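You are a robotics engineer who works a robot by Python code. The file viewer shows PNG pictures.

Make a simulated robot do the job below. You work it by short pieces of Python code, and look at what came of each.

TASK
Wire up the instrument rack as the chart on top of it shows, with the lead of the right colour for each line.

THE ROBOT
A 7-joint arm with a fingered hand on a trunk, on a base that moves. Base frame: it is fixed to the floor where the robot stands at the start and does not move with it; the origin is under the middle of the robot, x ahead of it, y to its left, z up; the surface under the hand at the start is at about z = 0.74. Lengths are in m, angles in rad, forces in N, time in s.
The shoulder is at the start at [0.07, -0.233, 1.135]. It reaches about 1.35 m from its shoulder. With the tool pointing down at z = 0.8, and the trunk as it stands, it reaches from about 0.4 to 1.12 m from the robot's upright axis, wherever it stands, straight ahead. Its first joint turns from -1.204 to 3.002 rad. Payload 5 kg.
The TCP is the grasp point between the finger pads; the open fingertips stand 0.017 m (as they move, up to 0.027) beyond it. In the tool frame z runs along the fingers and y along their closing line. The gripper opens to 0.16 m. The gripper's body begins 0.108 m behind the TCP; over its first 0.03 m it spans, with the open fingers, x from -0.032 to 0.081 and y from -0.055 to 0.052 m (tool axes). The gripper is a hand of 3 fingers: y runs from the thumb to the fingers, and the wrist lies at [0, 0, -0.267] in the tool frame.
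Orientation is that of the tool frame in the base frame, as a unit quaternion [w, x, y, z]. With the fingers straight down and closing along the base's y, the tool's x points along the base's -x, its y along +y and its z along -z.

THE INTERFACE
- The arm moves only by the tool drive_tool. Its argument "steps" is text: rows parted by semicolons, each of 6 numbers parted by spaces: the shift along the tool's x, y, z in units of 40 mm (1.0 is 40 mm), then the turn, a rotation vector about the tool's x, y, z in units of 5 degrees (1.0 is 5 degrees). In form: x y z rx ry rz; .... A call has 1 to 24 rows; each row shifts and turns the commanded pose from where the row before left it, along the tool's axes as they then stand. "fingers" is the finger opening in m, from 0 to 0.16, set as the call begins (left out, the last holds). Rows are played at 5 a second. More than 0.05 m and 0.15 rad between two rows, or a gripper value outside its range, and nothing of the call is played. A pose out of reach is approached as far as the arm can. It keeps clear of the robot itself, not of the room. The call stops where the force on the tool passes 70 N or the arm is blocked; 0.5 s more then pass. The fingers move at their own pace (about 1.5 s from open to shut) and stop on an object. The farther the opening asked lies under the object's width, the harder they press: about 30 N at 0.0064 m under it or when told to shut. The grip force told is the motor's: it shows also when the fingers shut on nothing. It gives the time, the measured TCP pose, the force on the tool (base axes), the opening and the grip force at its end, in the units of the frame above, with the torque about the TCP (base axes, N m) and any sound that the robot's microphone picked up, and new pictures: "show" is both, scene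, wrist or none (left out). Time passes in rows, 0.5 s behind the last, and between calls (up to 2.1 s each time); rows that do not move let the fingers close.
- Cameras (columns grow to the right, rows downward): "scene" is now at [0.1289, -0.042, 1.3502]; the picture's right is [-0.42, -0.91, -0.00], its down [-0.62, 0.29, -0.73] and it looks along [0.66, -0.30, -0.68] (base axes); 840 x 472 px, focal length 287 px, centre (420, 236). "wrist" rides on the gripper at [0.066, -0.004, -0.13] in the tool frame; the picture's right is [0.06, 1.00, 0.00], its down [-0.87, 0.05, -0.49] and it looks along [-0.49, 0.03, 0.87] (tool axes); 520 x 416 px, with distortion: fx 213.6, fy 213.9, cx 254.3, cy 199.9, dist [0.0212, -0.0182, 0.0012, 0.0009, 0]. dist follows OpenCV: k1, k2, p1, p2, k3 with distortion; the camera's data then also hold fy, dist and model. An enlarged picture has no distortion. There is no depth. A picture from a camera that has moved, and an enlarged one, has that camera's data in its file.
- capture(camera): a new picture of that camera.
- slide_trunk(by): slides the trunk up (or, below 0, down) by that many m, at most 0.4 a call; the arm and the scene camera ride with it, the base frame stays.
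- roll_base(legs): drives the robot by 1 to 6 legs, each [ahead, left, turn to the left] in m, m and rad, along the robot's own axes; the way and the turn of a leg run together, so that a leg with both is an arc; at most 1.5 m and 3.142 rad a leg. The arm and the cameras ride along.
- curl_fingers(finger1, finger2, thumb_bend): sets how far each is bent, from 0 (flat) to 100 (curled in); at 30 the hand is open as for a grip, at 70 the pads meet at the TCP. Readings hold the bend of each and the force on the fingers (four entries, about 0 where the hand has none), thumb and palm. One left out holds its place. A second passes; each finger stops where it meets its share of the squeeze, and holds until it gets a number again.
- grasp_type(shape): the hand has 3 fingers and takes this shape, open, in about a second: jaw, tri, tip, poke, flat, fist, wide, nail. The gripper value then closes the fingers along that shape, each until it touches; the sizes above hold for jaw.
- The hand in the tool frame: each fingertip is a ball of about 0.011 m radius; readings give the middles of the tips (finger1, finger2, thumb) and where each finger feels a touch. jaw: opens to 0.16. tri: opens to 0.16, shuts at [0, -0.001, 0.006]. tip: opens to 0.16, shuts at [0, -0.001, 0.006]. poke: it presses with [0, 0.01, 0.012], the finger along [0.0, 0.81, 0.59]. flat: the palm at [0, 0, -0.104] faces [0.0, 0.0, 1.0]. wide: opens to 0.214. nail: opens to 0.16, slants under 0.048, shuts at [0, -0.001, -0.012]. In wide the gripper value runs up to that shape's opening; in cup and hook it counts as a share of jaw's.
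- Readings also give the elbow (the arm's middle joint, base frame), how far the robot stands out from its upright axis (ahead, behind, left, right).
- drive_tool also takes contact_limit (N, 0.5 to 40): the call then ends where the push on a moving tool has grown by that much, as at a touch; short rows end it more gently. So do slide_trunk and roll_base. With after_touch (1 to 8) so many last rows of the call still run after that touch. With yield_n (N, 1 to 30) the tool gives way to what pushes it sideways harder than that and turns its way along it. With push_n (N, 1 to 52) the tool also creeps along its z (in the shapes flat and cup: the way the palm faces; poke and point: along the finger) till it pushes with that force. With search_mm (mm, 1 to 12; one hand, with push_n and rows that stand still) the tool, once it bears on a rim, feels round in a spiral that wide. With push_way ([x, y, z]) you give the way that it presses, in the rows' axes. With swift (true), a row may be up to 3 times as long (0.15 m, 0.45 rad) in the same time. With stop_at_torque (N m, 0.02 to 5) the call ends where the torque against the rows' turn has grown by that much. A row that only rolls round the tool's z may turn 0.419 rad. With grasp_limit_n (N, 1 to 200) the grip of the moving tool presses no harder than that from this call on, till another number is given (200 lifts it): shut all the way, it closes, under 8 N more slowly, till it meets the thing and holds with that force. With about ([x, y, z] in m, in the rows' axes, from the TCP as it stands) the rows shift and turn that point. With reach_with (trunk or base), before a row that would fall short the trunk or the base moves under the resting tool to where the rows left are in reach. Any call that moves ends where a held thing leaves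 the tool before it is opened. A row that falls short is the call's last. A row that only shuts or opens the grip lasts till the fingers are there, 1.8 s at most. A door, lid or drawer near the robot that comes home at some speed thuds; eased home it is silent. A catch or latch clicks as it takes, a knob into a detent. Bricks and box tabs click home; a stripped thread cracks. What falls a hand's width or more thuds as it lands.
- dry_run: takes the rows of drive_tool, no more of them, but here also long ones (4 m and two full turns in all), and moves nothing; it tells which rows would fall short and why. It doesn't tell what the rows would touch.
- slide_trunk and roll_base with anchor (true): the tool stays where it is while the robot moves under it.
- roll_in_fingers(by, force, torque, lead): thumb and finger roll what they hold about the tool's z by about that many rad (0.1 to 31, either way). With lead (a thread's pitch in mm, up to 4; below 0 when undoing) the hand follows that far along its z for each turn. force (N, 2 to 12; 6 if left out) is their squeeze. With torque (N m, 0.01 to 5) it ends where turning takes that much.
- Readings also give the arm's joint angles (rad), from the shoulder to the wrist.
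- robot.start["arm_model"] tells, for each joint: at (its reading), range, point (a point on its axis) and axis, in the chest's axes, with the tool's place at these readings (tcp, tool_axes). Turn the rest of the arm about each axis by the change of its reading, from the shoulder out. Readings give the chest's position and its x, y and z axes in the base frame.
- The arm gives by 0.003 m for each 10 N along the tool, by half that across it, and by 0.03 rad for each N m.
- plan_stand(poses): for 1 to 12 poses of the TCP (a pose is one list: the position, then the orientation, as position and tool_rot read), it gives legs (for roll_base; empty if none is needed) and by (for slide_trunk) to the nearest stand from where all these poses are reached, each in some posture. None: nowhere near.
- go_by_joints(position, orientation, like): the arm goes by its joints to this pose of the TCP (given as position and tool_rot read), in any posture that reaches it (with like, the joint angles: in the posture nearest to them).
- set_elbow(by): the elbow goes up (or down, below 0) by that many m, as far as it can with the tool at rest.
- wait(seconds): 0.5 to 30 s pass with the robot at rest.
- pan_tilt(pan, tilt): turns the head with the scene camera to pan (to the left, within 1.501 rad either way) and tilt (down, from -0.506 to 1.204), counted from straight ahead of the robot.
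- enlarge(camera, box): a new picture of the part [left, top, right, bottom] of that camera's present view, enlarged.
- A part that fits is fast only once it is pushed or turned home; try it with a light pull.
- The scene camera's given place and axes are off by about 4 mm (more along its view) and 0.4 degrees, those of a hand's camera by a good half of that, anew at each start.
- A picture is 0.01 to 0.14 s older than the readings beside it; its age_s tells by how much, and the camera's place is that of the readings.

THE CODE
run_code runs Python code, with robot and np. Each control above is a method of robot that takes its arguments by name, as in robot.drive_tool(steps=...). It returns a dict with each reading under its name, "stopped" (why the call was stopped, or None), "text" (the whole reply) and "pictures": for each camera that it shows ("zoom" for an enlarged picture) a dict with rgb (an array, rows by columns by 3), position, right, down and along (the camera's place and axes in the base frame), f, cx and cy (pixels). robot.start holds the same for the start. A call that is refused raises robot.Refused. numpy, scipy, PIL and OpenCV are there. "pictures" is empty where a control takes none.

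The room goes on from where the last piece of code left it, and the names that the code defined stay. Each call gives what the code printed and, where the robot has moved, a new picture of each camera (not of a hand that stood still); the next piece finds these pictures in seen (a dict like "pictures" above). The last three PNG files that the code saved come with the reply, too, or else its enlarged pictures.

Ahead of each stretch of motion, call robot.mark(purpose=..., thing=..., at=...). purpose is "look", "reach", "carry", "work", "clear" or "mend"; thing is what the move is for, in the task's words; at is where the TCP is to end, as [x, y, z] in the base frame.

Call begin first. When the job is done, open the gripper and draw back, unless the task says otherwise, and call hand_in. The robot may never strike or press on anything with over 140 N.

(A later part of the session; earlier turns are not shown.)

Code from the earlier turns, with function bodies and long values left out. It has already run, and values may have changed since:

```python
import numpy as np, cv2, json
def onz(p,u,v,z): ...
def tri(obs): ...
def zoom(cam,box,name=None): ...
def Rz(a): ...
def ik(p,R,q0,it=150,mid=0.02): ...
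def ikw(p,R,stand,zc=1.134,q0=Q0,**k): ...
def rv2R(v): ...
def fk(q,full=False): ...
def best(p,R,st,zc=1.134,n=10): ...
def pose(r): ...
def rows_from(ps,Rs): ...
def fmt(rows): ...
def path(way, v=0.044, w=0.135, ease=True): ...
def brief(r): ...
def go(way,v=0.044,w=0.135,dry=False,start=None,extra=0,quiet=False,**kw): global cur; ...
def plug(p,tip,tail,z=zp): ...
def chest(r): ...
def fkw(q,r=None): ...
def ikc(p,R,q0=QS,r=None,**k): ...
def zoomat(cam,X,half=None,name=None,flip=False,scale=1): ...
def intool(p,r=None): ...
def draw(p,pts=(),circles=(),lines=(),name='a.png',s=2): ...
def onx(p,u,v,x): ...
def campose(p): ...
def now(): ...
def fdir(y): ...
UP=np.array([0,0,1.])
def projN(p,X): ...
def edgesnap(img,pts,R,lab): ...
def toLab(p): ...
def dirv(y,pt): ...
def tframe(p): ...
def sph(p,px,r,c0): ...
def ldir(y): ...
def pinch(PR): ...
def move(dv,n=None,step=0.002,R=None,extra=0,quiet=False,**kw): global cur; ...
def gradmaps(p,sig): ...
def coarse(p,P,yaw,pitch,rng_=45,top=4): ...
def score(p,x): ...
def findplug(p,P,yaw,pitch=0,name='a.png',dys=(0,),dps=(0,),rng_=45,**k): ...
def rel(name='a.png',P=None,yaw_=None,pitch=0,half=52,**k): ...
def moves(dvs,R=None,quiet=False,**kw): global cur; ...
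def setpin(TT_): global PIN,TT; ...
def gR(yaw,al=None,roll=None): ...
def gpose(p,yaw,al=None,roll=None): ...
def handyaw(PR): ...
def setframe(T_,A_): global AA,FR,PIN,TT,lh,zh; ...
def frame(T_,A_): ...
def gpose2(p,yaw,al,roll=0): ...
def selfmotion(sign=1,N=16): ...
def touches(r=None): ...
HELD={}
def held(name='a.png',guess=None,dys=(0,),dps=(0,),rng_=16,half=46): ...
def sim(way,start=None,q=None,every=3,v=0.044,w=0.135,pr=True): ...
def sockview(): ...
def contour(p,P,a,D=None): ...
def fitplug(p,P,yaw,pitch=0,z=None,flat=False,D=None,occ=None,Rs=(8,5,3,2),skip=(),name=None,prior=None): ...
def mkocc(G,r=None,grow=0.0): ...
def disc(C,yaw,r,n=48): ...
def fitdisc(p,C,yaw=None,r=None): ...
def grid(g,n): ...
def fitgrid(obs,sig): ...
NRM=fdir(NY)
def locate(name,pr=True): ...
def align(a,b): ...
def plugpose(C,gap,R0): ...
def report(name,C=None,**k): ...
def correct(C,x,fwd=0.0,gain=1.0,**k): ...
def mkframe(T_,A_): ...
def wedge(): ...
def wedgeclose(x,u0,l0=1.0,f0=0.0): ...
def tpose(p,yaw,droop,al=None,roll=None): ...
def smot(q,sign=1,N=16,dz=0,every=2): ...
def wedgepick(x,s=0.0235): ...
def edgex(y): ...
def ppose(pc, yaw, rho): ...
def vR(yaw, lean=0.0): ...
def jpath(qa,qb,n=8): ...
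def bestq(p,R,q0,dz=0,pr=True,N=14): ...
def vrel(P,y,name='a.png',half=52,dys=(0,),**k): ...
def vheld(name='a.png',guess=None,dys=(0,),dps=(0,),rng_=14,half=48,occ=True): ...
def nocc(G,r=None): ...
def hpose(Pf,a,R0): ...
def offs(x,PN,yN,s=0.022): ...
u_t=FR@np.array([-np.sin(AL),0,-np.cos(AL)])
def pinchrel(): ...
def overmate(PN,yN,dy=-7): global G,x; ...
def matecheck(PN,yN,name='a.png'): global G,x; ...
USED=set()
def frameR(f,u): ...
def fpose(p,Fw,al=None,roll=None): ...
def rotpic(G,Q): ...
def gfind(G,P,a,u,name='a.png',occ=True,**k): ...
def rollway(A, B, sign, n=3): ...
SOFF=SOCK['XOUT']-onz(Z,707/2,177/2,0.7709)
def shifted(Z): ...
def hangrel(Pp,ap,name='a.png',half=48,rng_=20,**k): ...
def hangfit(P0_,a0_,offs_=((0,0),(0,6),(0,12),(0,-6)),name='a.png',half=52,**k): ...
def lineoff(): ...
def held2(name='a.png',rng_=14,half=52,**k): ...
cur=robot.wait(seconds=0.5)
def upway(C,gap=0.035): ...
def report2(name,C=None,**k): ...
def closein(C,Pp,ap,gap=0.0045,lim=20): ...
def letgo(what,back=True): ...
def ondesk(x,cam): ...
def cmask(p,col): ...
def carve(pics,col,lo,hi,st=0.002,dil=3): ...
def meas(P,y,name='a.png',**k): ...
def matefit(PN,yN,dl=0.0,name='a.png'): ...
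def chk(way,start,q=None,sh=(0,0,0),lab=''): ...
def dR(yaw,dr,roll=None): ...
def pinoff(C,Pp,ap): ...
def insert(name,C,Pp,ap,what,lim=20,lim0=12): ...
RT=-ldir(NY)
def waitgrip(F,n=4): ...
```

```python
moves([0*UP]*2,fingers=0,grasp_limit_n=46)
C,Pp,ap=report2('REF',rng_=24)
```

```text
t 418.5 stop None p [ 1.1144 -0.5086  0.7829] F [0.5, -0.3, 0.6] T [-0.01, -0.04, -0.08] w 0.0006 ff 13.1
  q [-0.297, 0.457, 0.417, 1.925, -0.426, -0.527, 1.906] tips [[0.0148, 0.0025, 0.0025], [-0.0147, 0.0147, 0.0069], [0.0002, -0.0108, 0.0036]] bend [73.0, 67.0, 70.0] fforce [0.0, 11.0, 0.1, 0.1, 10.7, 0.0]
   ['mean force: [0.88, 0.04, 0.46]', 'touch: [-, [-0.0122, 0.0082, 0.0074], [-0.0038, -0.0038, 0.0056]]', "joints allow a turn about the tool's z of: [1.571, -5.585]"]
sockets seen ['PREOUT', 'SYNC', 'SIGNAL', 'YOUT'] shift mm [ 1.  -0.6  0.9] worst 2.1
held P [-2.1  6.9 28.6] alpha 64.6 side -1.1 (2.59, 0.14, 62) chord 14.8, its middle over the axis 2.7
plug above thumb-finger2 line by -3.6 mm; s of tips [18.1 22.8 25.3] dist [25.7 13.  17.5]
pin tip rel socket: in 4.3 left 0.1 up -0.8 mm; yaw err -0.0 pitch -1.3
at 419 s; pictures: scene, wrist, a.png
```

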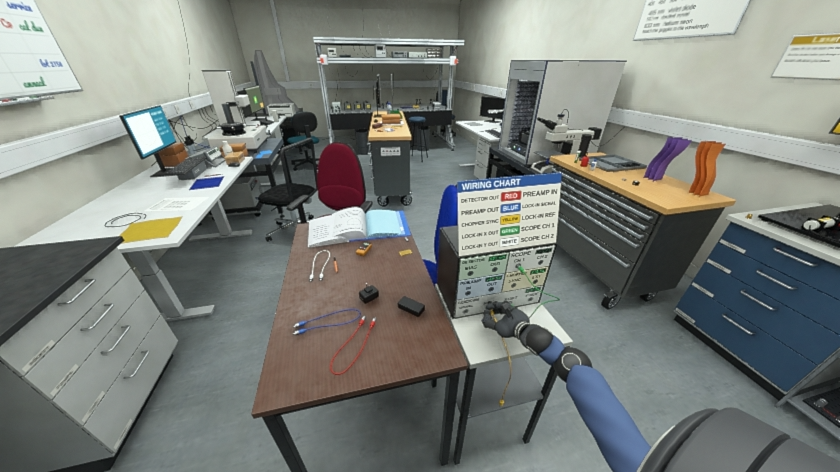

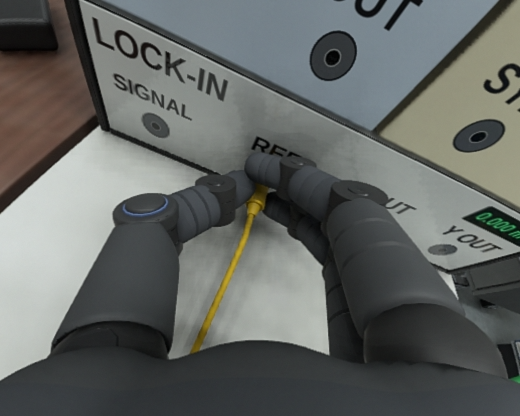

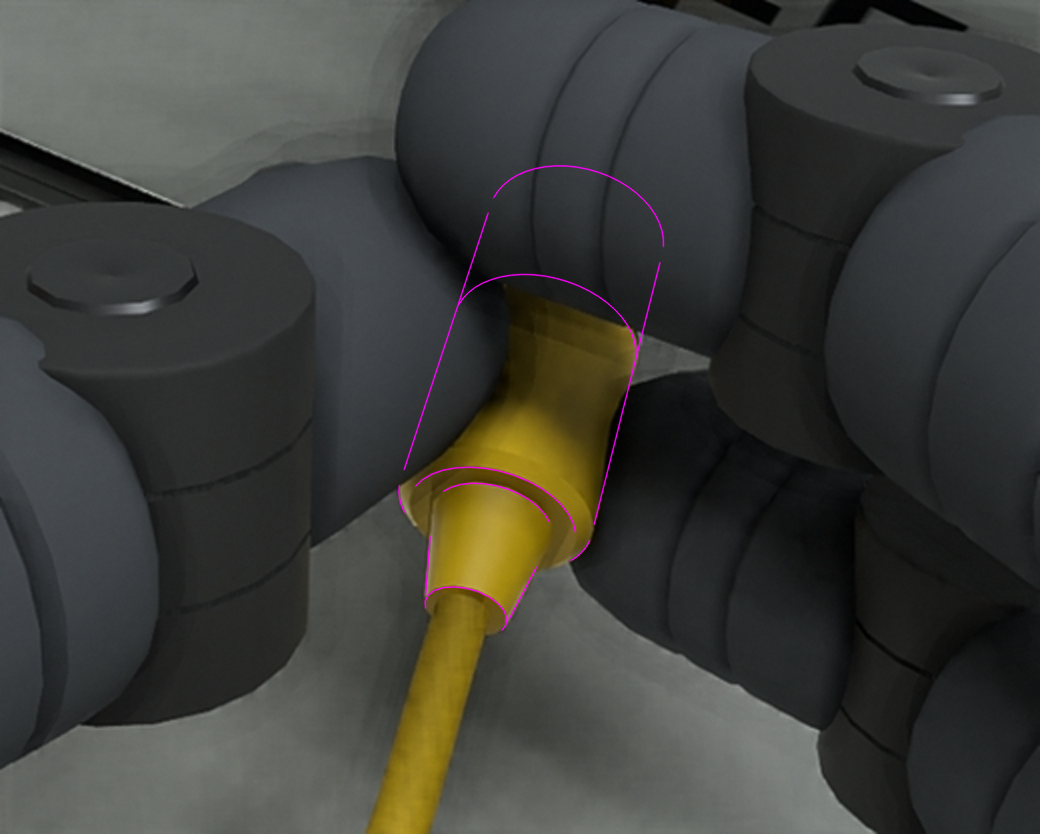

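```python
moves([-UP*0.001+RT*0.0005,-UP*0.002+RT*0.0005,-UP*0.002+RT*0.0005+NRM*0.0002,-UP*0.0012+NRM*0.0002],fingers=0,grasp_limit_n=2)
a0=HELD['a'].copy();HELD['a']=a0+u_t*0.12;HELD['a']/=np.linalg.norm(HELD['a']);HELD['P']=HELD['P']+u_t*0.005
C,Pp,ap=report2('REF',rng_=24)
```

```text
t 419.7 stop None p [ 1.1149 -0.5066  0.7793] F [0.8, -0.8, 1.9] T [-0.02, -0.03, 0.01] w 0.0022 ff 2.7
  q [-0.297, 0.454, 0.415, 1.915, -0.422, -0.518, 1.897] tips [[0.0148, 0.0049, 0.0051], [-0.0147, 0.0147, 0.0069], [0.0001, -0.0131, 0.0045]] bend [72.0, 68.0, 69.0] fforce [0.0, 4.7, 0.1, 0.0, 4.7, 0.1]
   ['touch: [-, [-0.0121, 0.007, 0.0074], [-0.0046, -0.0051, 0.0065]]', "joints allow a turn about the tool's z of: [1.571, -5.585]"]
sockets seen ['PREOUT', 'SYNC', 'SIGNAL', 'YOUT'] shift mm [ 0.3 -0.5 -0.1] worst 1.4
held P [ 1.4  7.2 26.1] alpha 56.0 side 0.7 (3.16, 0.2, 85) chord 14.3, its middle over the axis 1.1
plug above thumb-finger2 line by -2.5 mm; s of tips [11.2 22.2 23.5] dist [22.4 13.8 18.1]
pin tip rel socket: in 3.7 left 0.1 up 0.0 mm; yaw err -0.1 pitch 7.8
at 420 s; pictures: scene, wrist, a.png
```

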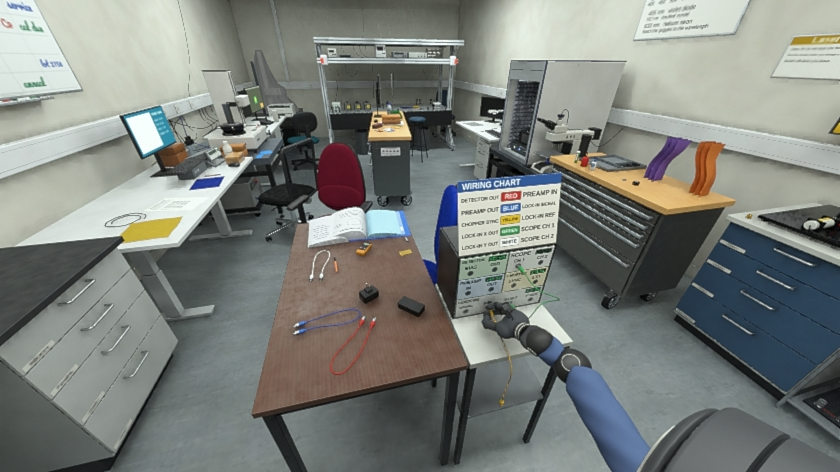

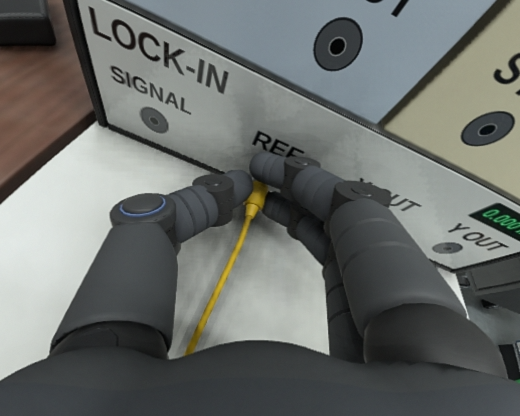

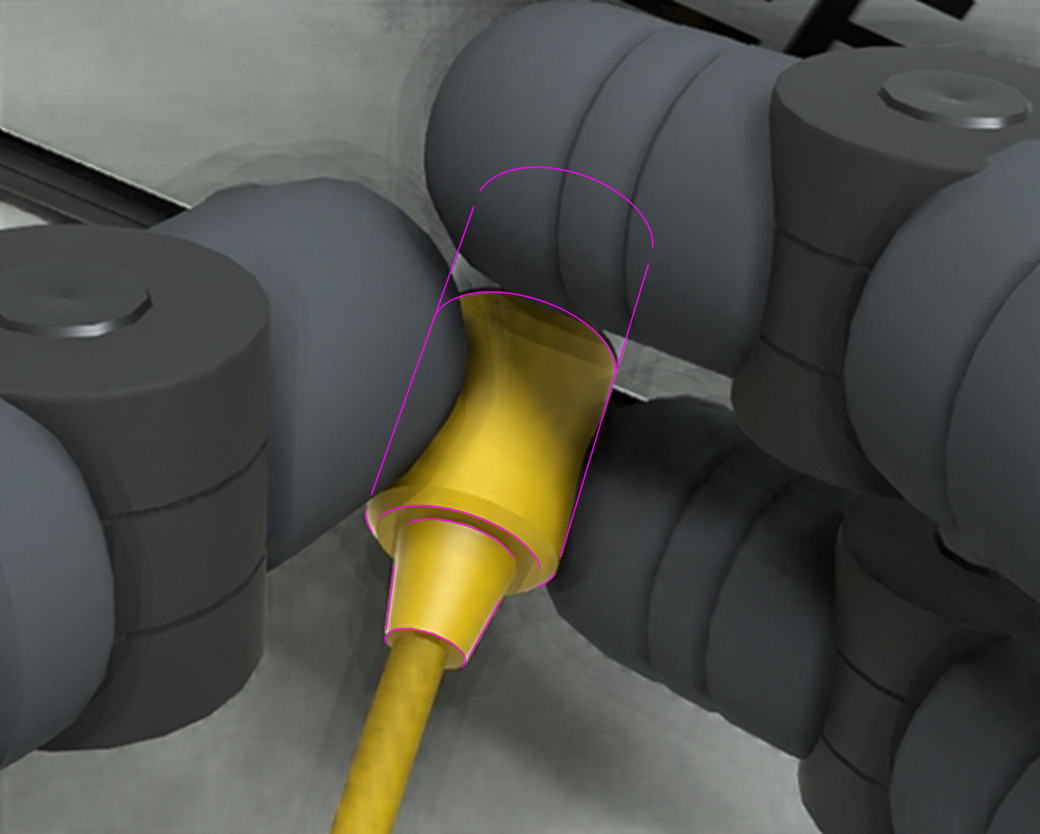

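```python
moves([-UP*0.0003],fingers=0.007)
moves([0*UP,0*UP],fingers=0,grasp_limit_n=6)
HELD['P']=HELD['P']+u_t*0.001
C,Pp,ap=report2('REF',rng_=24)
```

```text
t 420.8 stop None p [ 1.1153 -0.5076  0.7763] F [-0.7, 0.6, -0.2] T [0.01, 0.0, -0.02] w 0.0054 ff 0.1
  q [-0.297, 0.454, 0.414, 1.913, -0.422, -0.517, 1.897] tips [[0.0146, 0.0072, 0.0042], [-0.0157, 0.0163, 0.0067], [0.0001, -0.0164, 0.0045]] bend [71.0, 66.0, 69.0] fforce [0.0, 0.0, 0.1, 0.0, 0.1, 0.2]
   ["joints allow a turn about the tool's z of: [1.571, -5.585]"]
t 421.7 stop None p [ 1.1155 -0.5073  0.7762] F [0.5, -0.1, 0.8] T [0.0, 0.01, 0.01] w 0.0029 ff 6.1
  q [-0.297, 0.454, 0.414, 1.913, -0.422, -0.517, 1.897] tips [[0.015, 0.0073, 0.0053], [-0.0151, 0.0149, 0.0072], [-0.0004, -0.0125, 0.0047]] bend [71.0, 68.0, 69.0] fforce [0.0, 4.4, 0.0, 0.1, 4.4, 0.1]
   ['mean force: [0.26, 0.17, 0.16]', 'touch: [-, [-0.0118, 0.0086, 0.0073], [-0.0031, -0.0041, 0.0048]]', "joints allow a turn about the tool's z of: [1.571, -5.585]"]
sockets seen ['PREOUT', 'SYNC', 'SIGNAL', 'YOUT'] shift mm [-0.5  0.4  0.1] worst 1.3
held P [ 2.8  7.6 24.7] alpha 59.1 side 1.0 (3.15, 0.02, 90) chord 15.6, its middle over the axis -0.3
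plug above thumb-finger2 line by 0.9 mm; s of tips [11.  21.8 23. ] dist [20.2 14.2 17. ]
pin tip rel socket: in 3.7 left 0.0 up -0.2 mm; yaw err 0.9 pitch 4.7
at 422 s; pictures: scene, wrist, a.png
```

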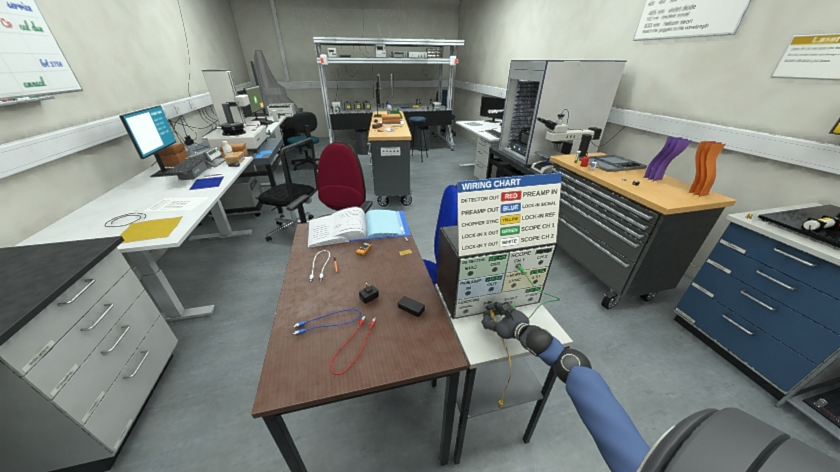

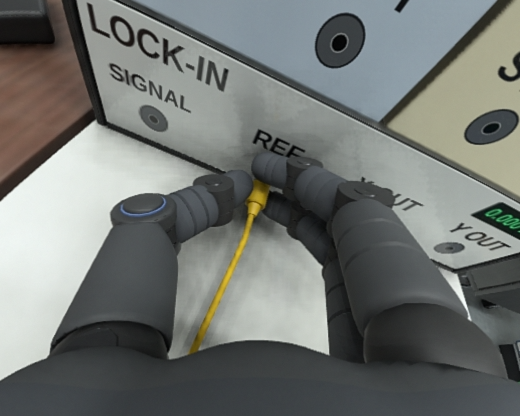

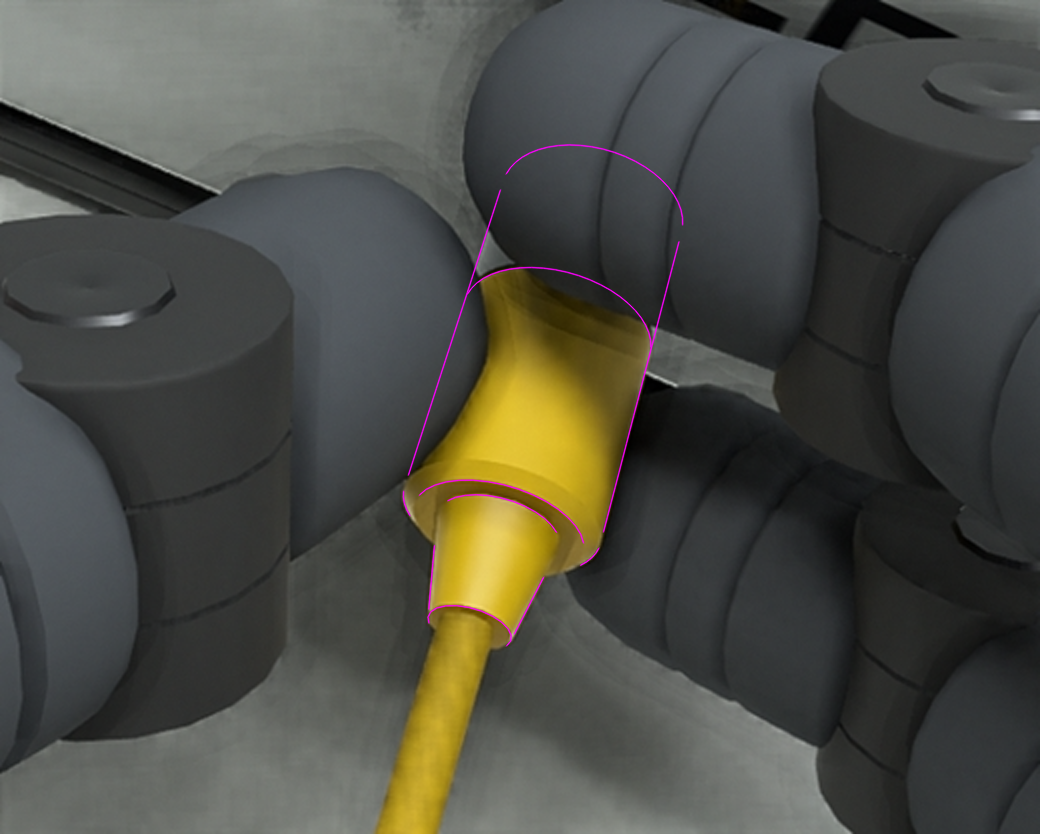

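```python
moves([UP*0.0008-NRM*0.0008,UP*0.0008-NRM*0.0008],fingers=0.008,quiet=True)
HELD['P']=HELD['P']-u_t*0.0016+HELD['a']*0.0016
C,Pp,ap=report2('REF',rng_=24)
moves([0*UP,0*UP],fingers=0,grasp_limit_n=6)
C,Pp,ap=report2('REF',rng_=24)
```

```text
sockets seen ['PREOUT', 'SYNC', 'SIGNAL', 'YOUT'] shift mm [-0.3  0.2  1.1] worst 1.2
held P [ 2.8  7.1 27.4] alpha 60.5 side 2.0 (3.57, 0.03, 118) 
plug above thumb-finger2 line by 0.6 mm; s of tips [12.8 24.1 24.7] dist [22.4 15.2 20.4]
pin tip rel socket: in 3.7 left -0.0 up -0.2 mm; yaw err 2.2 pitch 3.4
t 423.7 stop None p [ 1.1163 -0.51    0.7781] F [-0.4, -0.9, 0.2] T [0.0, -0.01, 0.02] w 0.001 ff 5.7
  q [-0.3, 0.456, 0.417, 1.916, -0.424, -0.518, 1.901] tips [[0.0153, 0.0072, 0.0045], [-0.0142, 0.0144, 0.0068], [-0.0007, -0.012, 0.0047]] bend [71.0, 67.0, 70.0] fforce [0.1, 5.3, 0.1, 0.0, 5.6, 0.0]
   ['mean force: [-0.09, -0.27, -0.05]', 'touch: [-, [-0.012, 0.0086, 0.0071], [-0.0038, -0.0039, 0.0065]]', "joints allow a turn about the tool's z of: [1.571, -5.585]"]
sockets seen ['PREOUT', 'SYNC', 'SIGNAL', 'YOUT'] shift mm [-0.3  0.2  1.1] worst 1.4
held P [ 2.8  7.4 27.3] alpha 60.3 side 2.1 (2.95, 0.04, 69) chord 15.0, its middle over the axis -0.1
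plug above thumb-finger2 line by -0.3 mm; s of tips [14.  24.3 24.8] dist [21.9 12.9 16.8]
pin tip rel socket: in 3.6 left -0.1 up -0.1 mm; yaw err 2.3 pitch 3.6
at 424 s; pictures: scene, wrist, a.png
```

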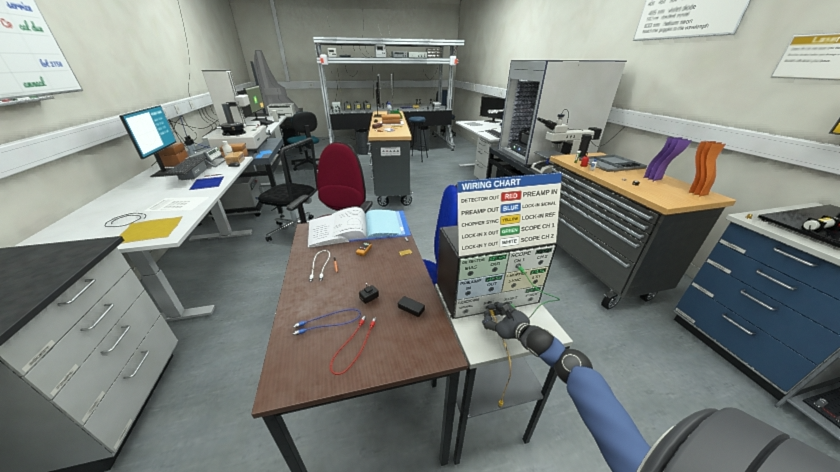

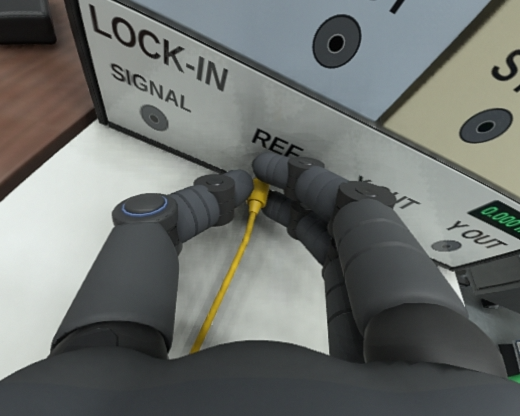

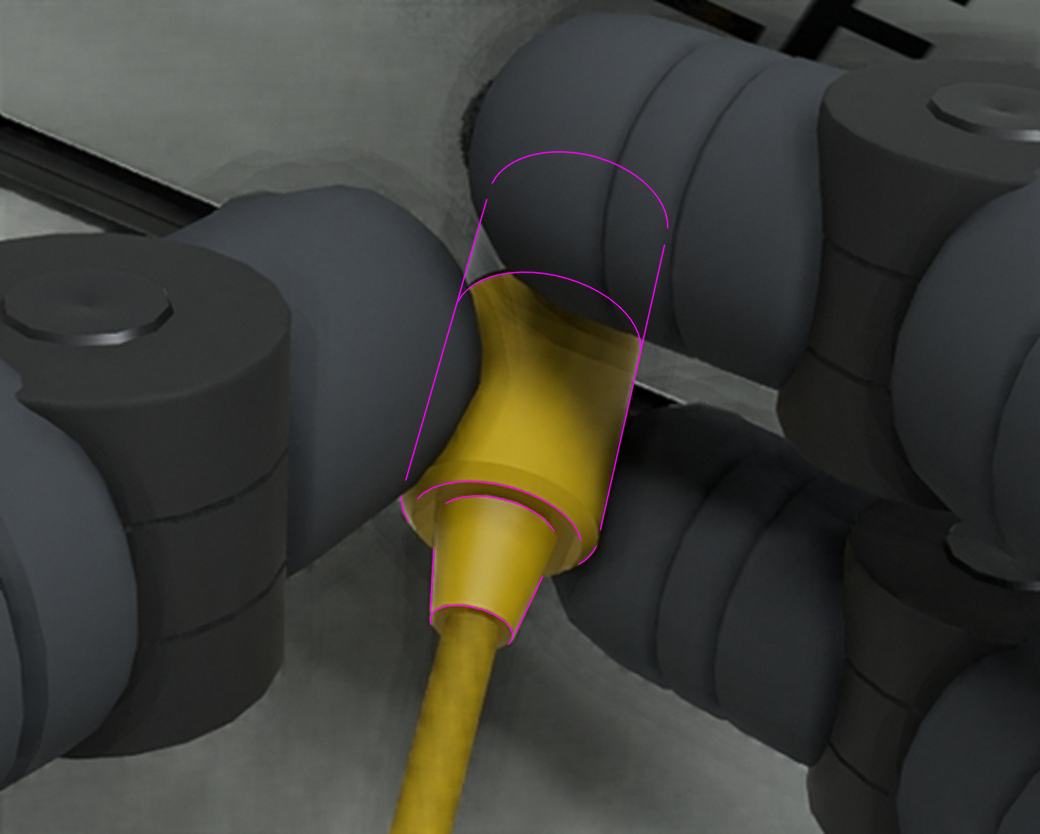

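```python
robot.mark(purpose='work',thing='press the yellow plug home in LOCK-IN REF',at=list(np.array(cur['position'])+NRM*0.007))
moves([UP*0.0009-RT*0.0012,UP*0.0008-RT*0.0010,0*UP],fingers=0,grasp_limit_n=22)
C,Pp,ap=report2('REF',rng_=20)
if cur['finger_force']>19 and abs(lineoff())<2.2:
    move(NRM*0.010,step=0.001,contact_limit=14)
    C,Pp,ap=report2('REF',rng_=20)
```

```text
t 424.7 stop None p [ 1.1154 -0.5095  0.7808] F [1.4, -1.2, -2.1] T [-0.06, -0.06, -0.1] w 0.0006 ff 21.9
  q [-0.298, 0.454, 0.417, 1.923, -0.426, -0.527, 1.904] tips [[0.0149, 0.0009, 0.0014], [-0.0159, 0.0158, 0.0064], [0.0, -0.0093, 0.004]] bend [74.0, 67.0, 71.0] fforce [0.1, 18.6, 0.1, 0.0, 19.5, 0.1]
   ['touch: [-, [-0.0101, 0.0093, 0.007], [-0.0033, -0.0031, 0.004]]', "joints allow a turn about the tool's z of: [1.571, -5.585]"]
sockets seen ['PREOUT', 'SYNC', 'SIGNAL', 'YOUT'] shift mm [ 0.6 -0.4  0.9] worst 1.5
held P [ 1.4  8.3 27.2] alpha 65.0 side 1.7 (2.47, 0.2, 58) chord 14.5, its middle over the axis 0.4
plug above thumb-finger2 line by 0.4 mm; s of tips [19.1 24.5 24.2] dist [23.2 13.7 16.2]
pin tip rel socket: in 3.4 left 0.2 up 0.2 mm; yaw err 2.7 pitch -1.2
t 427.0 stop None p [ 1.1133 -0.5037  0.7799] F [0.0, -11.6, -2.3] T [-0.13, 0.0, -0.07] w 0.0008 ff 22.1
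  q [-0.284, 0.457, 0.41, 1.911, -0.428, -0.534, 1.902] tips [[0.0149, 0.0009, 0.0014], [-0.0154, 0.0148, 0.0068], [0.0, -0.0093, 0.004]] bend [74.0, 68.0, 71.0] fforce [0.0, 21.6, 0.1, 0.0, 22.9, 0.0]
   ['touch: [-, [-0.011, 0.0086, 0.0062], [-0.0023, -0.0036, 0.0044]]', "joints allow a turn about the tool's z of: [1.571, -5.585]", 'heard: snap']
sockets seen ['PREOUT', 'SYNC', 'SIGNAL', 'YOUT'] shift mm [-0.1 -0.2  0.7] worst 1.5
held P [ 0.9  8.3 26.3] alpha 64.6 side 0.4 (2.59, 0.01, 58) chord 15.1, its middle over the axis 0.5
plug above thumb-finger2 line by 0.3 mm; s of tips [18.3 22.8 23.6] dist [23.2 12.9 15.8]
pin tip rel socket: in 8.8 left 0.2 up -0.3 mm; yaw err 1.3 pitch -1.2
at 427 s; pictures: scene, wrist, a.png
```

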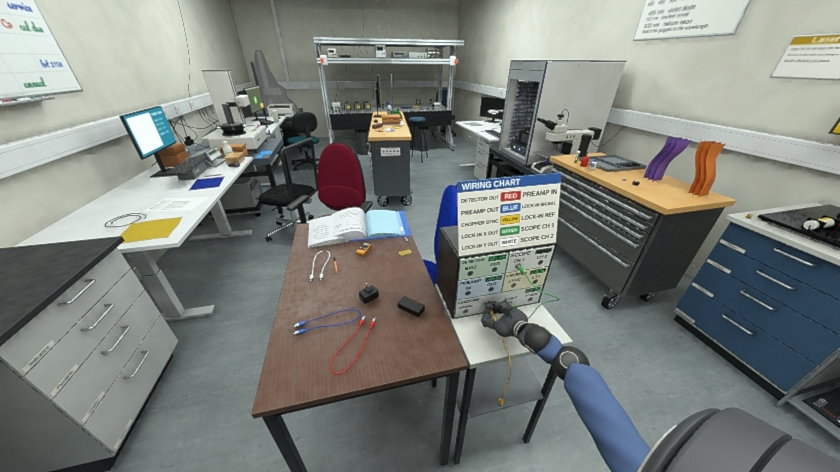

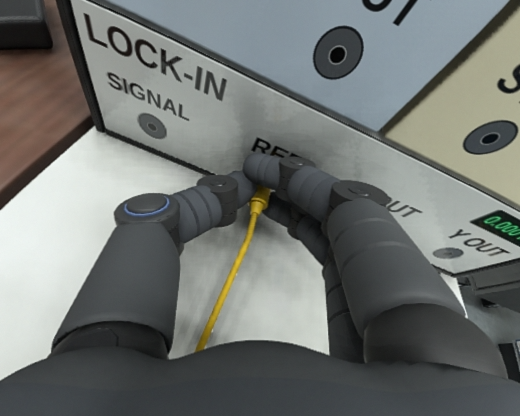

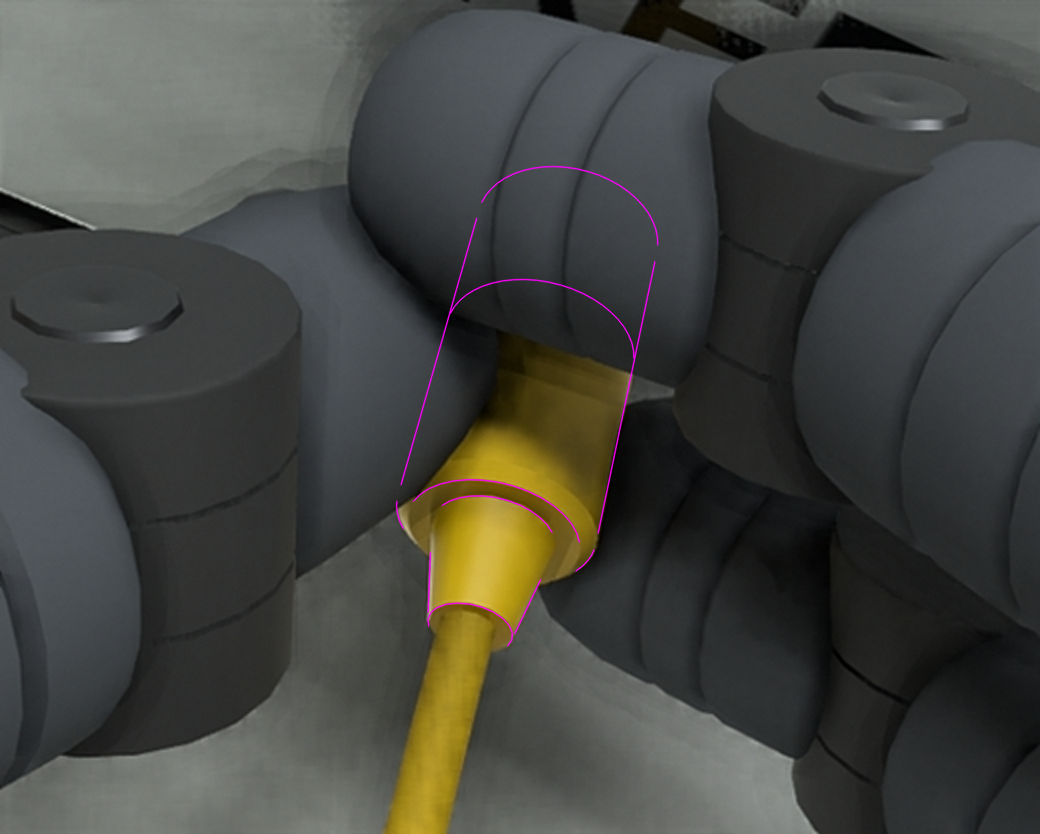

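```python
def pulltest(name,what,dist=0.0058):
    robot.mark(purpose='work',thing='light pull on '+what,at=list(np.array(cur['position'])-NRM*0.003))
    move(-NRM*dist,n=4,extra=2)
    return report2(name)
C,Pp,ap=pulltest('REF','the yellow plug in LOCK-IN REF')
Z=zoom('scene',[470,370,530,420],'b.png')
```

```text
t 428.5 stop None p [ 1.1151 -0.5031  0.7795] F [1.8, 1.7, -1.6] T [-0.03, 0.0, -0.07] w 0.0004 ff 22.4
  q [-0.291, 0.463, 0.407, 1.915, -0.419, -0.527, 1.906] tips [[0.0149, 0.0009, 0.0014], [-0.0154, 0.0148, 0.0068], [0.0, -0.0093, 0.004]] bend [74.0, 67.0, 71.0] fforce [0.0, 19.3, 0.0, 0.0, 19.8, 0.1]
   ['mean force: [1.87, 0.85, -2.05]', 'touch: [-, [-0.0111, 0.0091, 0.0071], [-0.0031, -0.0032, 0.0047]]', "joints allow a turn about the tool's z of: [1.571, -5.585]"]
sockets seen ['PREOUT', 'SYNC', 'SIGNAL', 'YOUT'] shift mm [ 0.4 -0.2 -0. ] worst 1.2
held P [ 0.9  8.5 27.2] alpha 65.0 side 0.1 (2.51, 0.03, 51) chord 14.9, its middle over the axis 0.2
plug above thumb-finger2 line by 0.2 mm; s of tips [19.4 23.6 24.6] dist [23.3 12.9 15.9]
pin tip rel socket: in 8.8 left 0.2 up -0.4 mm; yaw err 1.2 pitch -1.3
at 429 s; pictures: scene, wrist, a.png, b.png
```

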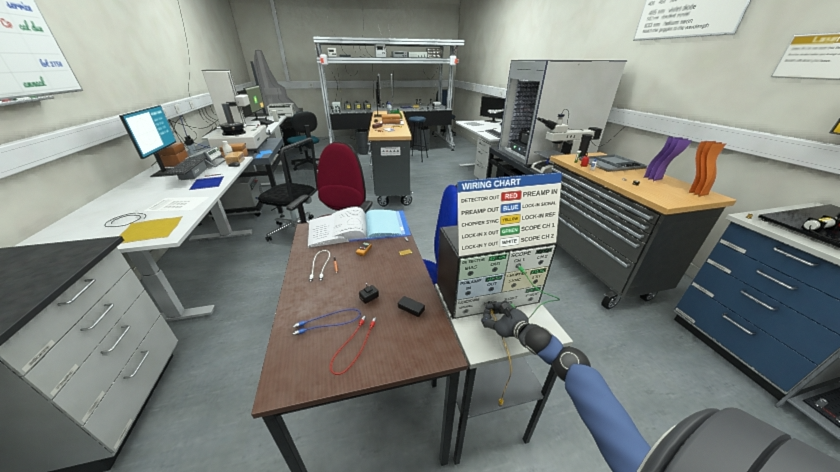

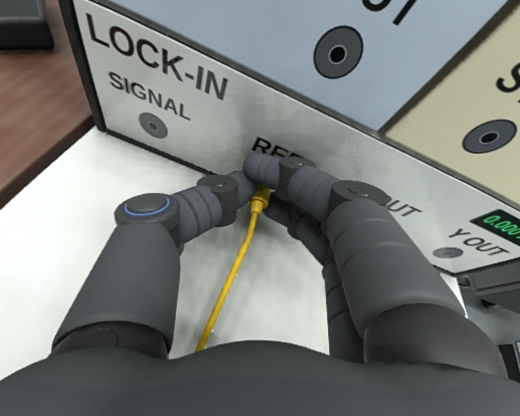

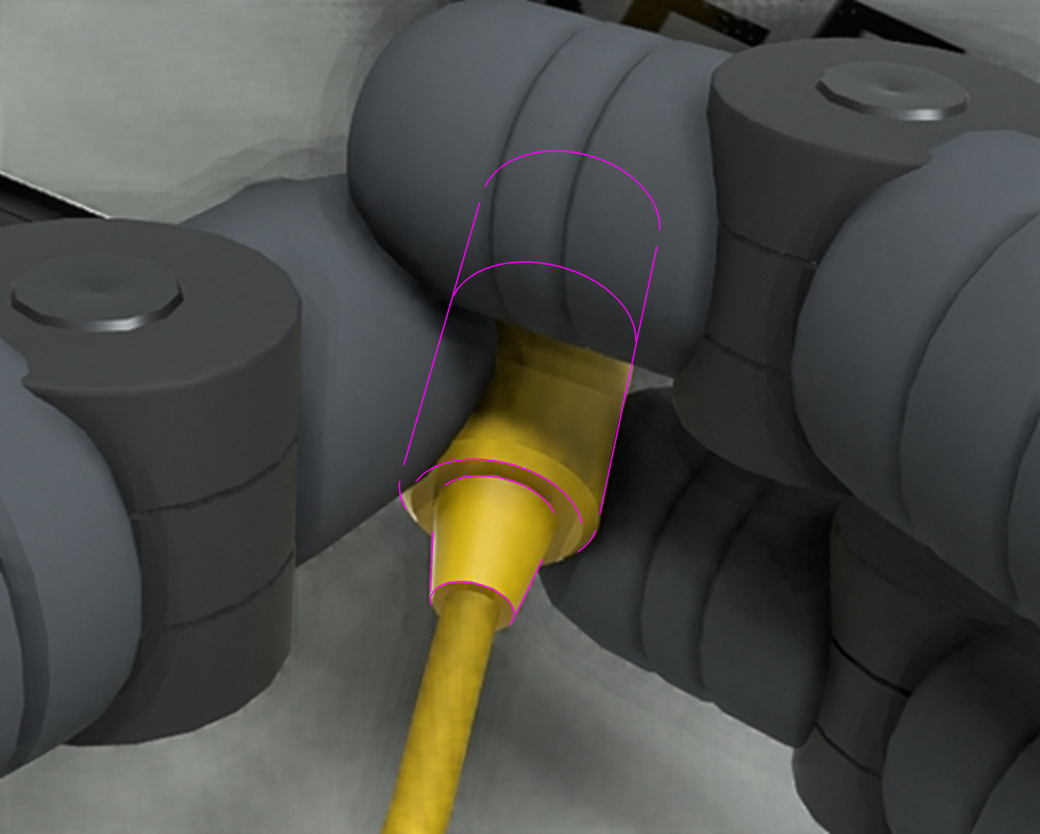

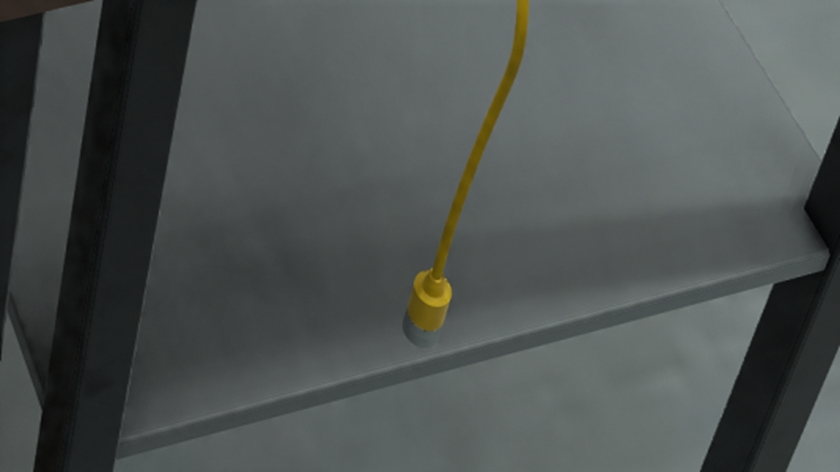

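```python
move(-NRM*0.0016,n=1,extra=2)
C,Pp,ap=report2('REF')
Zh=zoomat('scene',np.array([1.12,-0.68,0.46]),half=14)
PH0=np.array([1.115,-0.679,0.447])
p=robot.capture(camera='scene')['pictures']['scene']
for z in (0.43,0.447,0.46):print(onz(Z,420,335,z)+SOFF)
```

```text
t 429.2 stop None p [ 1.1151 -0.5035  0.7794] F [1.8, 4.4, -1.5] T [-0.03, 0.0, -0.06] w 0.0004 ff 21.0
  q [-0.293, 0.461, 0.408, 1.916, -0.419, -0.524, 1.904] tips [[0.0149, 0.0009, 0.0014], [-0.0154, 0.0148, 0.0068], [0.0, -0.0093, 0.004]] bend [74.0, 67.0, 70.0] fforce [0.0, 17.9, 0.0, 0.0, 18.9, 0.0]
   ['mean force: [1.73, 4.62, -1.14]', 'touch: [-, [-0.0113, 0.0086, 0.0071], [-0.0022, -0.0032, 0.0051]]', "joints allow a turn about the tool's z of: [1.571, -5.585]"]
sockets seen ['PREOUT', 'SYNC', 'SIGNAL', 'YOUT'] shift mm [-0.4  0.1 -0. ] worst 1.9
held P [ 1.   8.5 27.6] alpha 64.9 side 0.3 (2.42, 0.04, 51) chord 15.0, its middle over the axis 0.4
plug above thumb-finger2 line by 0.1 mm; s of tips [19.7 24.1 25. ] dist [23.4 12.8 15.9]
pin tip rel socket: in 8.9 left 0.2 up -0.5 mm; yaw err 1.4 pitch -1.2
[ 1.1162 -0.6652  0.43  ]
[ 1.1092 -0.6724  0.447 ]
[ 1.1039 -0.6779  0.46  ]
at 429 s; pictures: scene, wrist, a.png
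```

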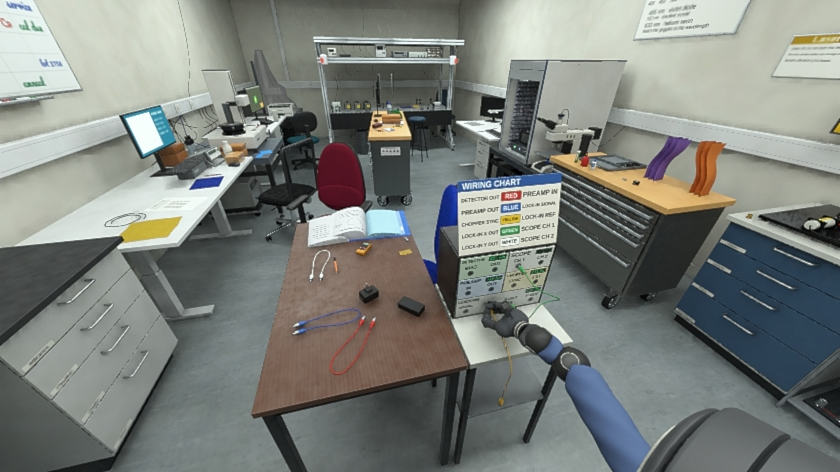

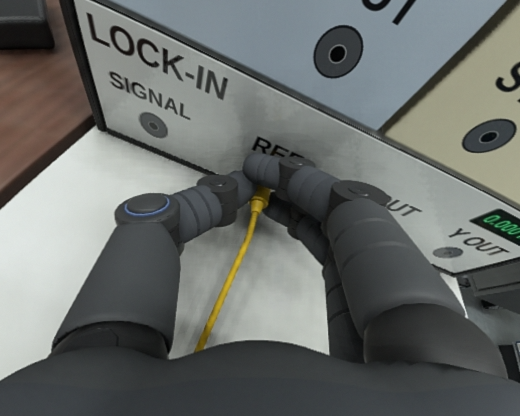

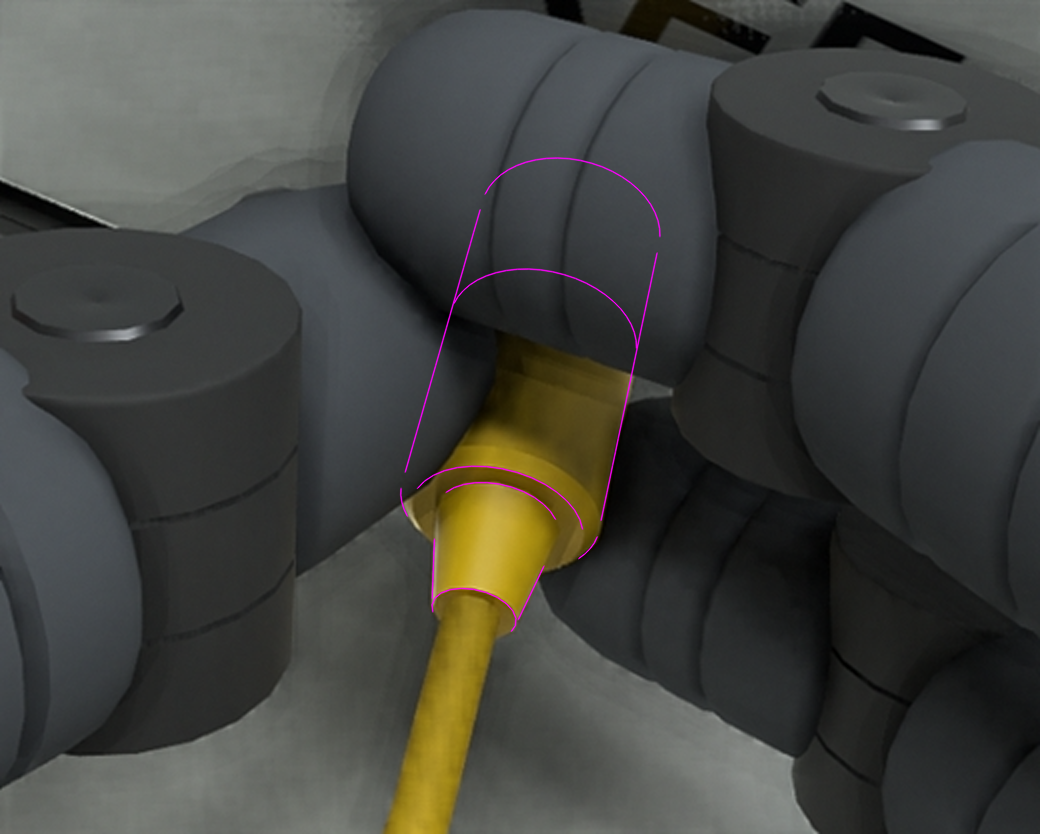

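```python
USED.add('REF')
FH=frameR(-UP,-NRM)
def downway(PH):
    PR=now();hov=fpose(PH+UP*0.075-NRM*0.05,FH);f,ang=rollway(PR,hov,-1);x0,x1=PR[0][0],hov[0][0];e=-0.672-0.066*(x1-1.2);z0=PR[0][2]
    P=lambda t,yy,z:np.array([x0+(x1-x0)*t,e+yy,z])
    return PR,[(PR[0]-0.02*NRM+0.022*UP,PR[1]),(PR[0]-0.09*NRM+0.075*UP,f(0.03,0.02)),(P(0.5,-0.028,max(0.86,z0+0.03)),f(0.25,0.25)),(P(0.8,-0.112,0.80),f(0.62,0.6)),(P(1,-0.11,0.66),f(0.92,0.92)),hov],ang
PH=np.array([1.108,-0.674,0.45])
PR,way,ang=downway(PH);print(np.degrees(ang),way[-1][0])
q=sim(way,start=PR,every=3);go(way,start=PR,dry=True)
```

```text
-184.60937508834266 [ 1.1077 -0.7326  0.5277]
3 tcp [ 1.11 -0.59  0.85] q [-0.45  0.5   0.53  2.14 -0.52 -0.59  2.03] elbow [ 1.14 -1.33  0.89] wrist [ 1.11 -0.82  0.98] 
6 tcp [ 1.11 -0.65  0.86] q [-0.62  0.58  0.59  2.24 -0.58 -0.6   1.82] elbow [ 1.18 -1.38  0.95] wrist [ 1.11 -0.88  1.  ] 
9 tcp [ 1.11 -0.7   0.86] q [-0.74  0.65  0.63  2.3  -0.62 -0.63  1.56] elbow [ 1.22 -1.4   1.  ] wrist [ 1.11 -0.91  1.02] 
12 tcp [ 1.11 -0.74  0.85] q [-0.86  0.71  0.67  2.33 -0.68 -0.6   1.3 ] elbow [ 1.25 -1.42  1.05] wrist [ 1.12 -0.93  1.03] 
15 tcp [ 1.11 -0.77  0.82] q [-0.93  0.76  0.66  2.34 -0.71 -0.62  0.99] elbow [ 1.27 -1.42  1.08] wrist [ 1.12 -0.94  1.02] 
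18 tcp [ 1.11 -0.78  0.79] q [-0.94  0.84  0.6   2.32 -0.73 -0.68  0.67] elbow [ 1.3  -1.39  1.1 ] wrist [ 1.11 -0.94  1.01] 
21 tcp [ 1.11 -0.78  0.75] q [-0.92  0.93  0.51  2.25 -0.72 -0.66  0.34] elbow [ 1.32 -1.35  1.12] wrist [ 1.11 -0.92  0.98] 
24 tcp [ 1.11 -0.78  0.69] q [-0.85  1.03  0.32  2.16 -0.67 -0.68 -0.01] elbow [ 1.34 -1.3   1.13] wrist [ 1.11 -0.9   0.93] 
27 tcp [ 1.11 -0.76  0.59] q [-0.59  1.04 -0.02  1.95 -0.59 -0.68 -0.39] elbow [ 1.33 -1.24  1.08] wrist [ 1.11 -0.86  0.83] 
29 tcp [ 1.11 -0.73  0.53] q [-0.44  0.99 -0.16  1.81 -0.57 -0.66 -0.57] elbow [ 1.3  -1.22  1.04] wrist [ 1.1  -0.83  0.78] 
29 rows: every row is in reach
fingertips at the last pose, as now bent (base frame): [[1.113, -0.747, 0.522], [1.089, -0.725, 0.525], [1.117, -0.73, 0.526]]
at 429 s; pictures: scene, wrist
```

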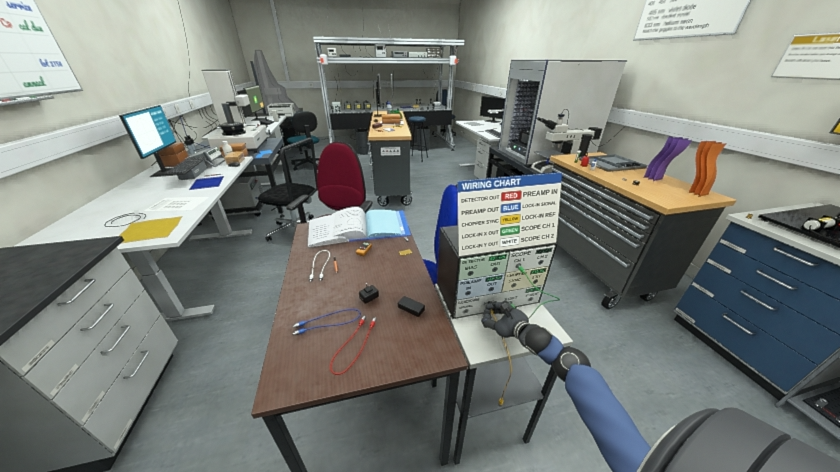

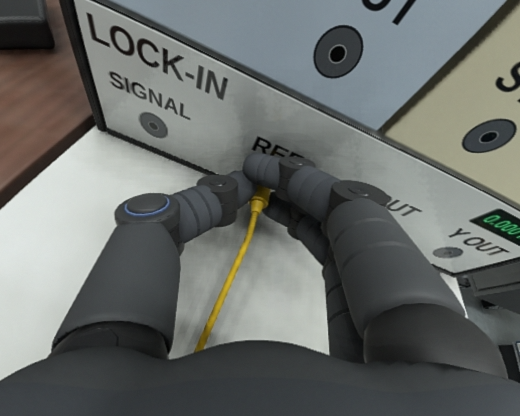

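```python
letgo('yellow plug in LOCK-IN REF',back=False)
Zh=zoom('scene',[470,370,530,420])
PR,way,ang=downway(PH)
robot.mark(purpose='reach',thing='yellow lead, second plug',at=list(way[-1][0]))
go(way,start=PR,fingers=0.02,extra=1)
G=zoomat('wrist',PH+UP*0.02,half=70,name='a.png');Zh2=zoomat('scene',PH+UP*0.02,half=25,name='b.png')
```

```text
t 438.2 stop None p [ 1.1105 -0.7349  0.5274] F [0.4, -0.8, -0.1] T [-0.01, 0.0, -0.01] w 0.0191 ff 0.0
  q [-0.464, 0.934, -0.079, 1.82, -0.607, -0.684, -0.609] tips [[0.0154, 0.02, 0.006], [-0.0137, 0.0205, 0.0072], [-0.0001, -0.0223, 0.0056]] bend [65.0, 65.0, 65.0] fforce [0.1, 0.1, 0.1, 0.1, 0.0, 0.0]
   ["joints allow a turn about the tool's z of: [4.189, -2.618]"]
  err [ 0.0028 -0.0023 -0.0003] [0.08 0.27 0.  ]
at 438 s; pictures: scene, wrist, a.png, b.png
```

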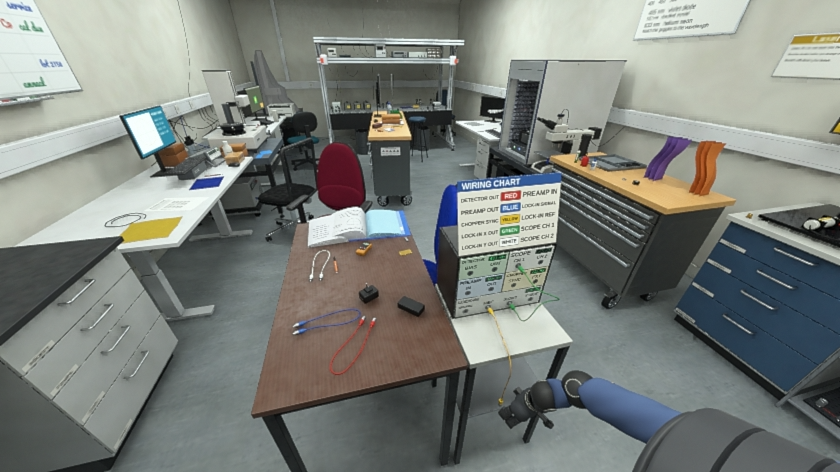

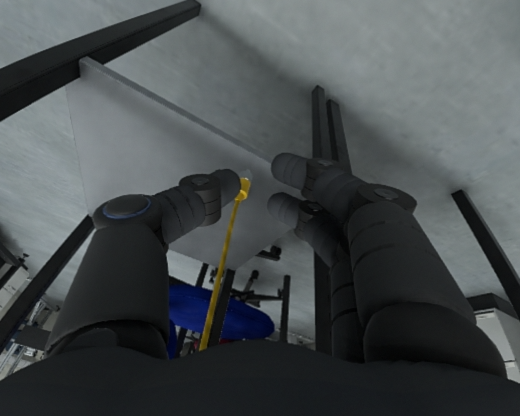

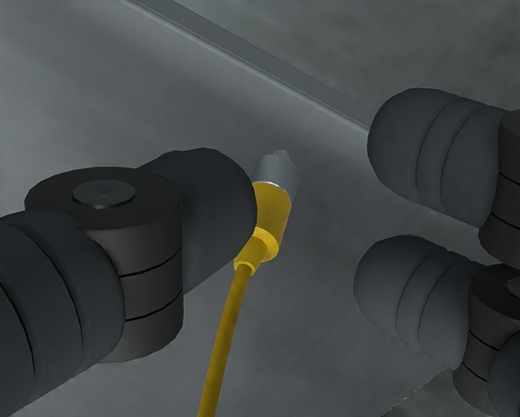

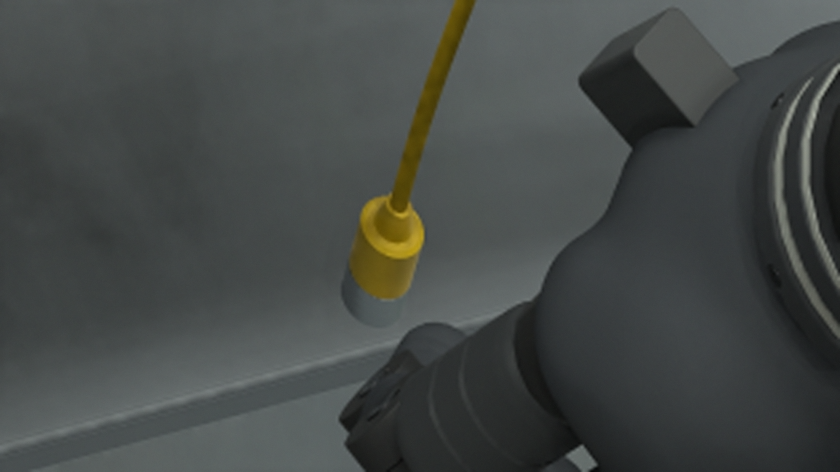

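```python
T1,e=tri([(shifted(Zh2),400,208),(G,245,267)]);print(T1,e)
T2,e=tri([(shifted(Zh2),374,299),(G,279,168)]);print(T2,e)
a0=-UP;P0_=T1-UP*0.038
res_=[]
for i in range(4):
    G=zoomat('wrist',T1-UP*0.018,half=40)
    Pp,ap,q=gfind(G,P0_,a0,-NRM,rng_=50,dys=(-6,0,6),dps=(-6,0,6),name='a.png');print(Pp,ap,q);res_.append(np.r_[Pp,ap])
```

```text
[ 1.1078 -0.6749  0.4935] [array([-0.7,  1.7]), array([-1.6,  0.8])]
[ 1.1069 -0.6753  0.4543] [array([-1.1,  5.5]), array([-3.6,  2.3])]
[ 1.1068 -0.6759  0.4562] [-0.0236 -0.0073 -0.9997] (2.59, 0.12, 114)
[ 1.1065 -0.6745  0.4545] [-0.0177 -0.0204 -0.9996] (2.61, 0.13, 112)
[ 1.1067 -0.6758  0.4561] [-0.0249 -0.0073 -0.9997] (2.58, 0.13, 113)
[ 1.1065 -0.6746  0.4546] [-0.0177 -0.02   -0.9996] (2.57, 0.12, 112)
at 438 s; pictures: a.png
```

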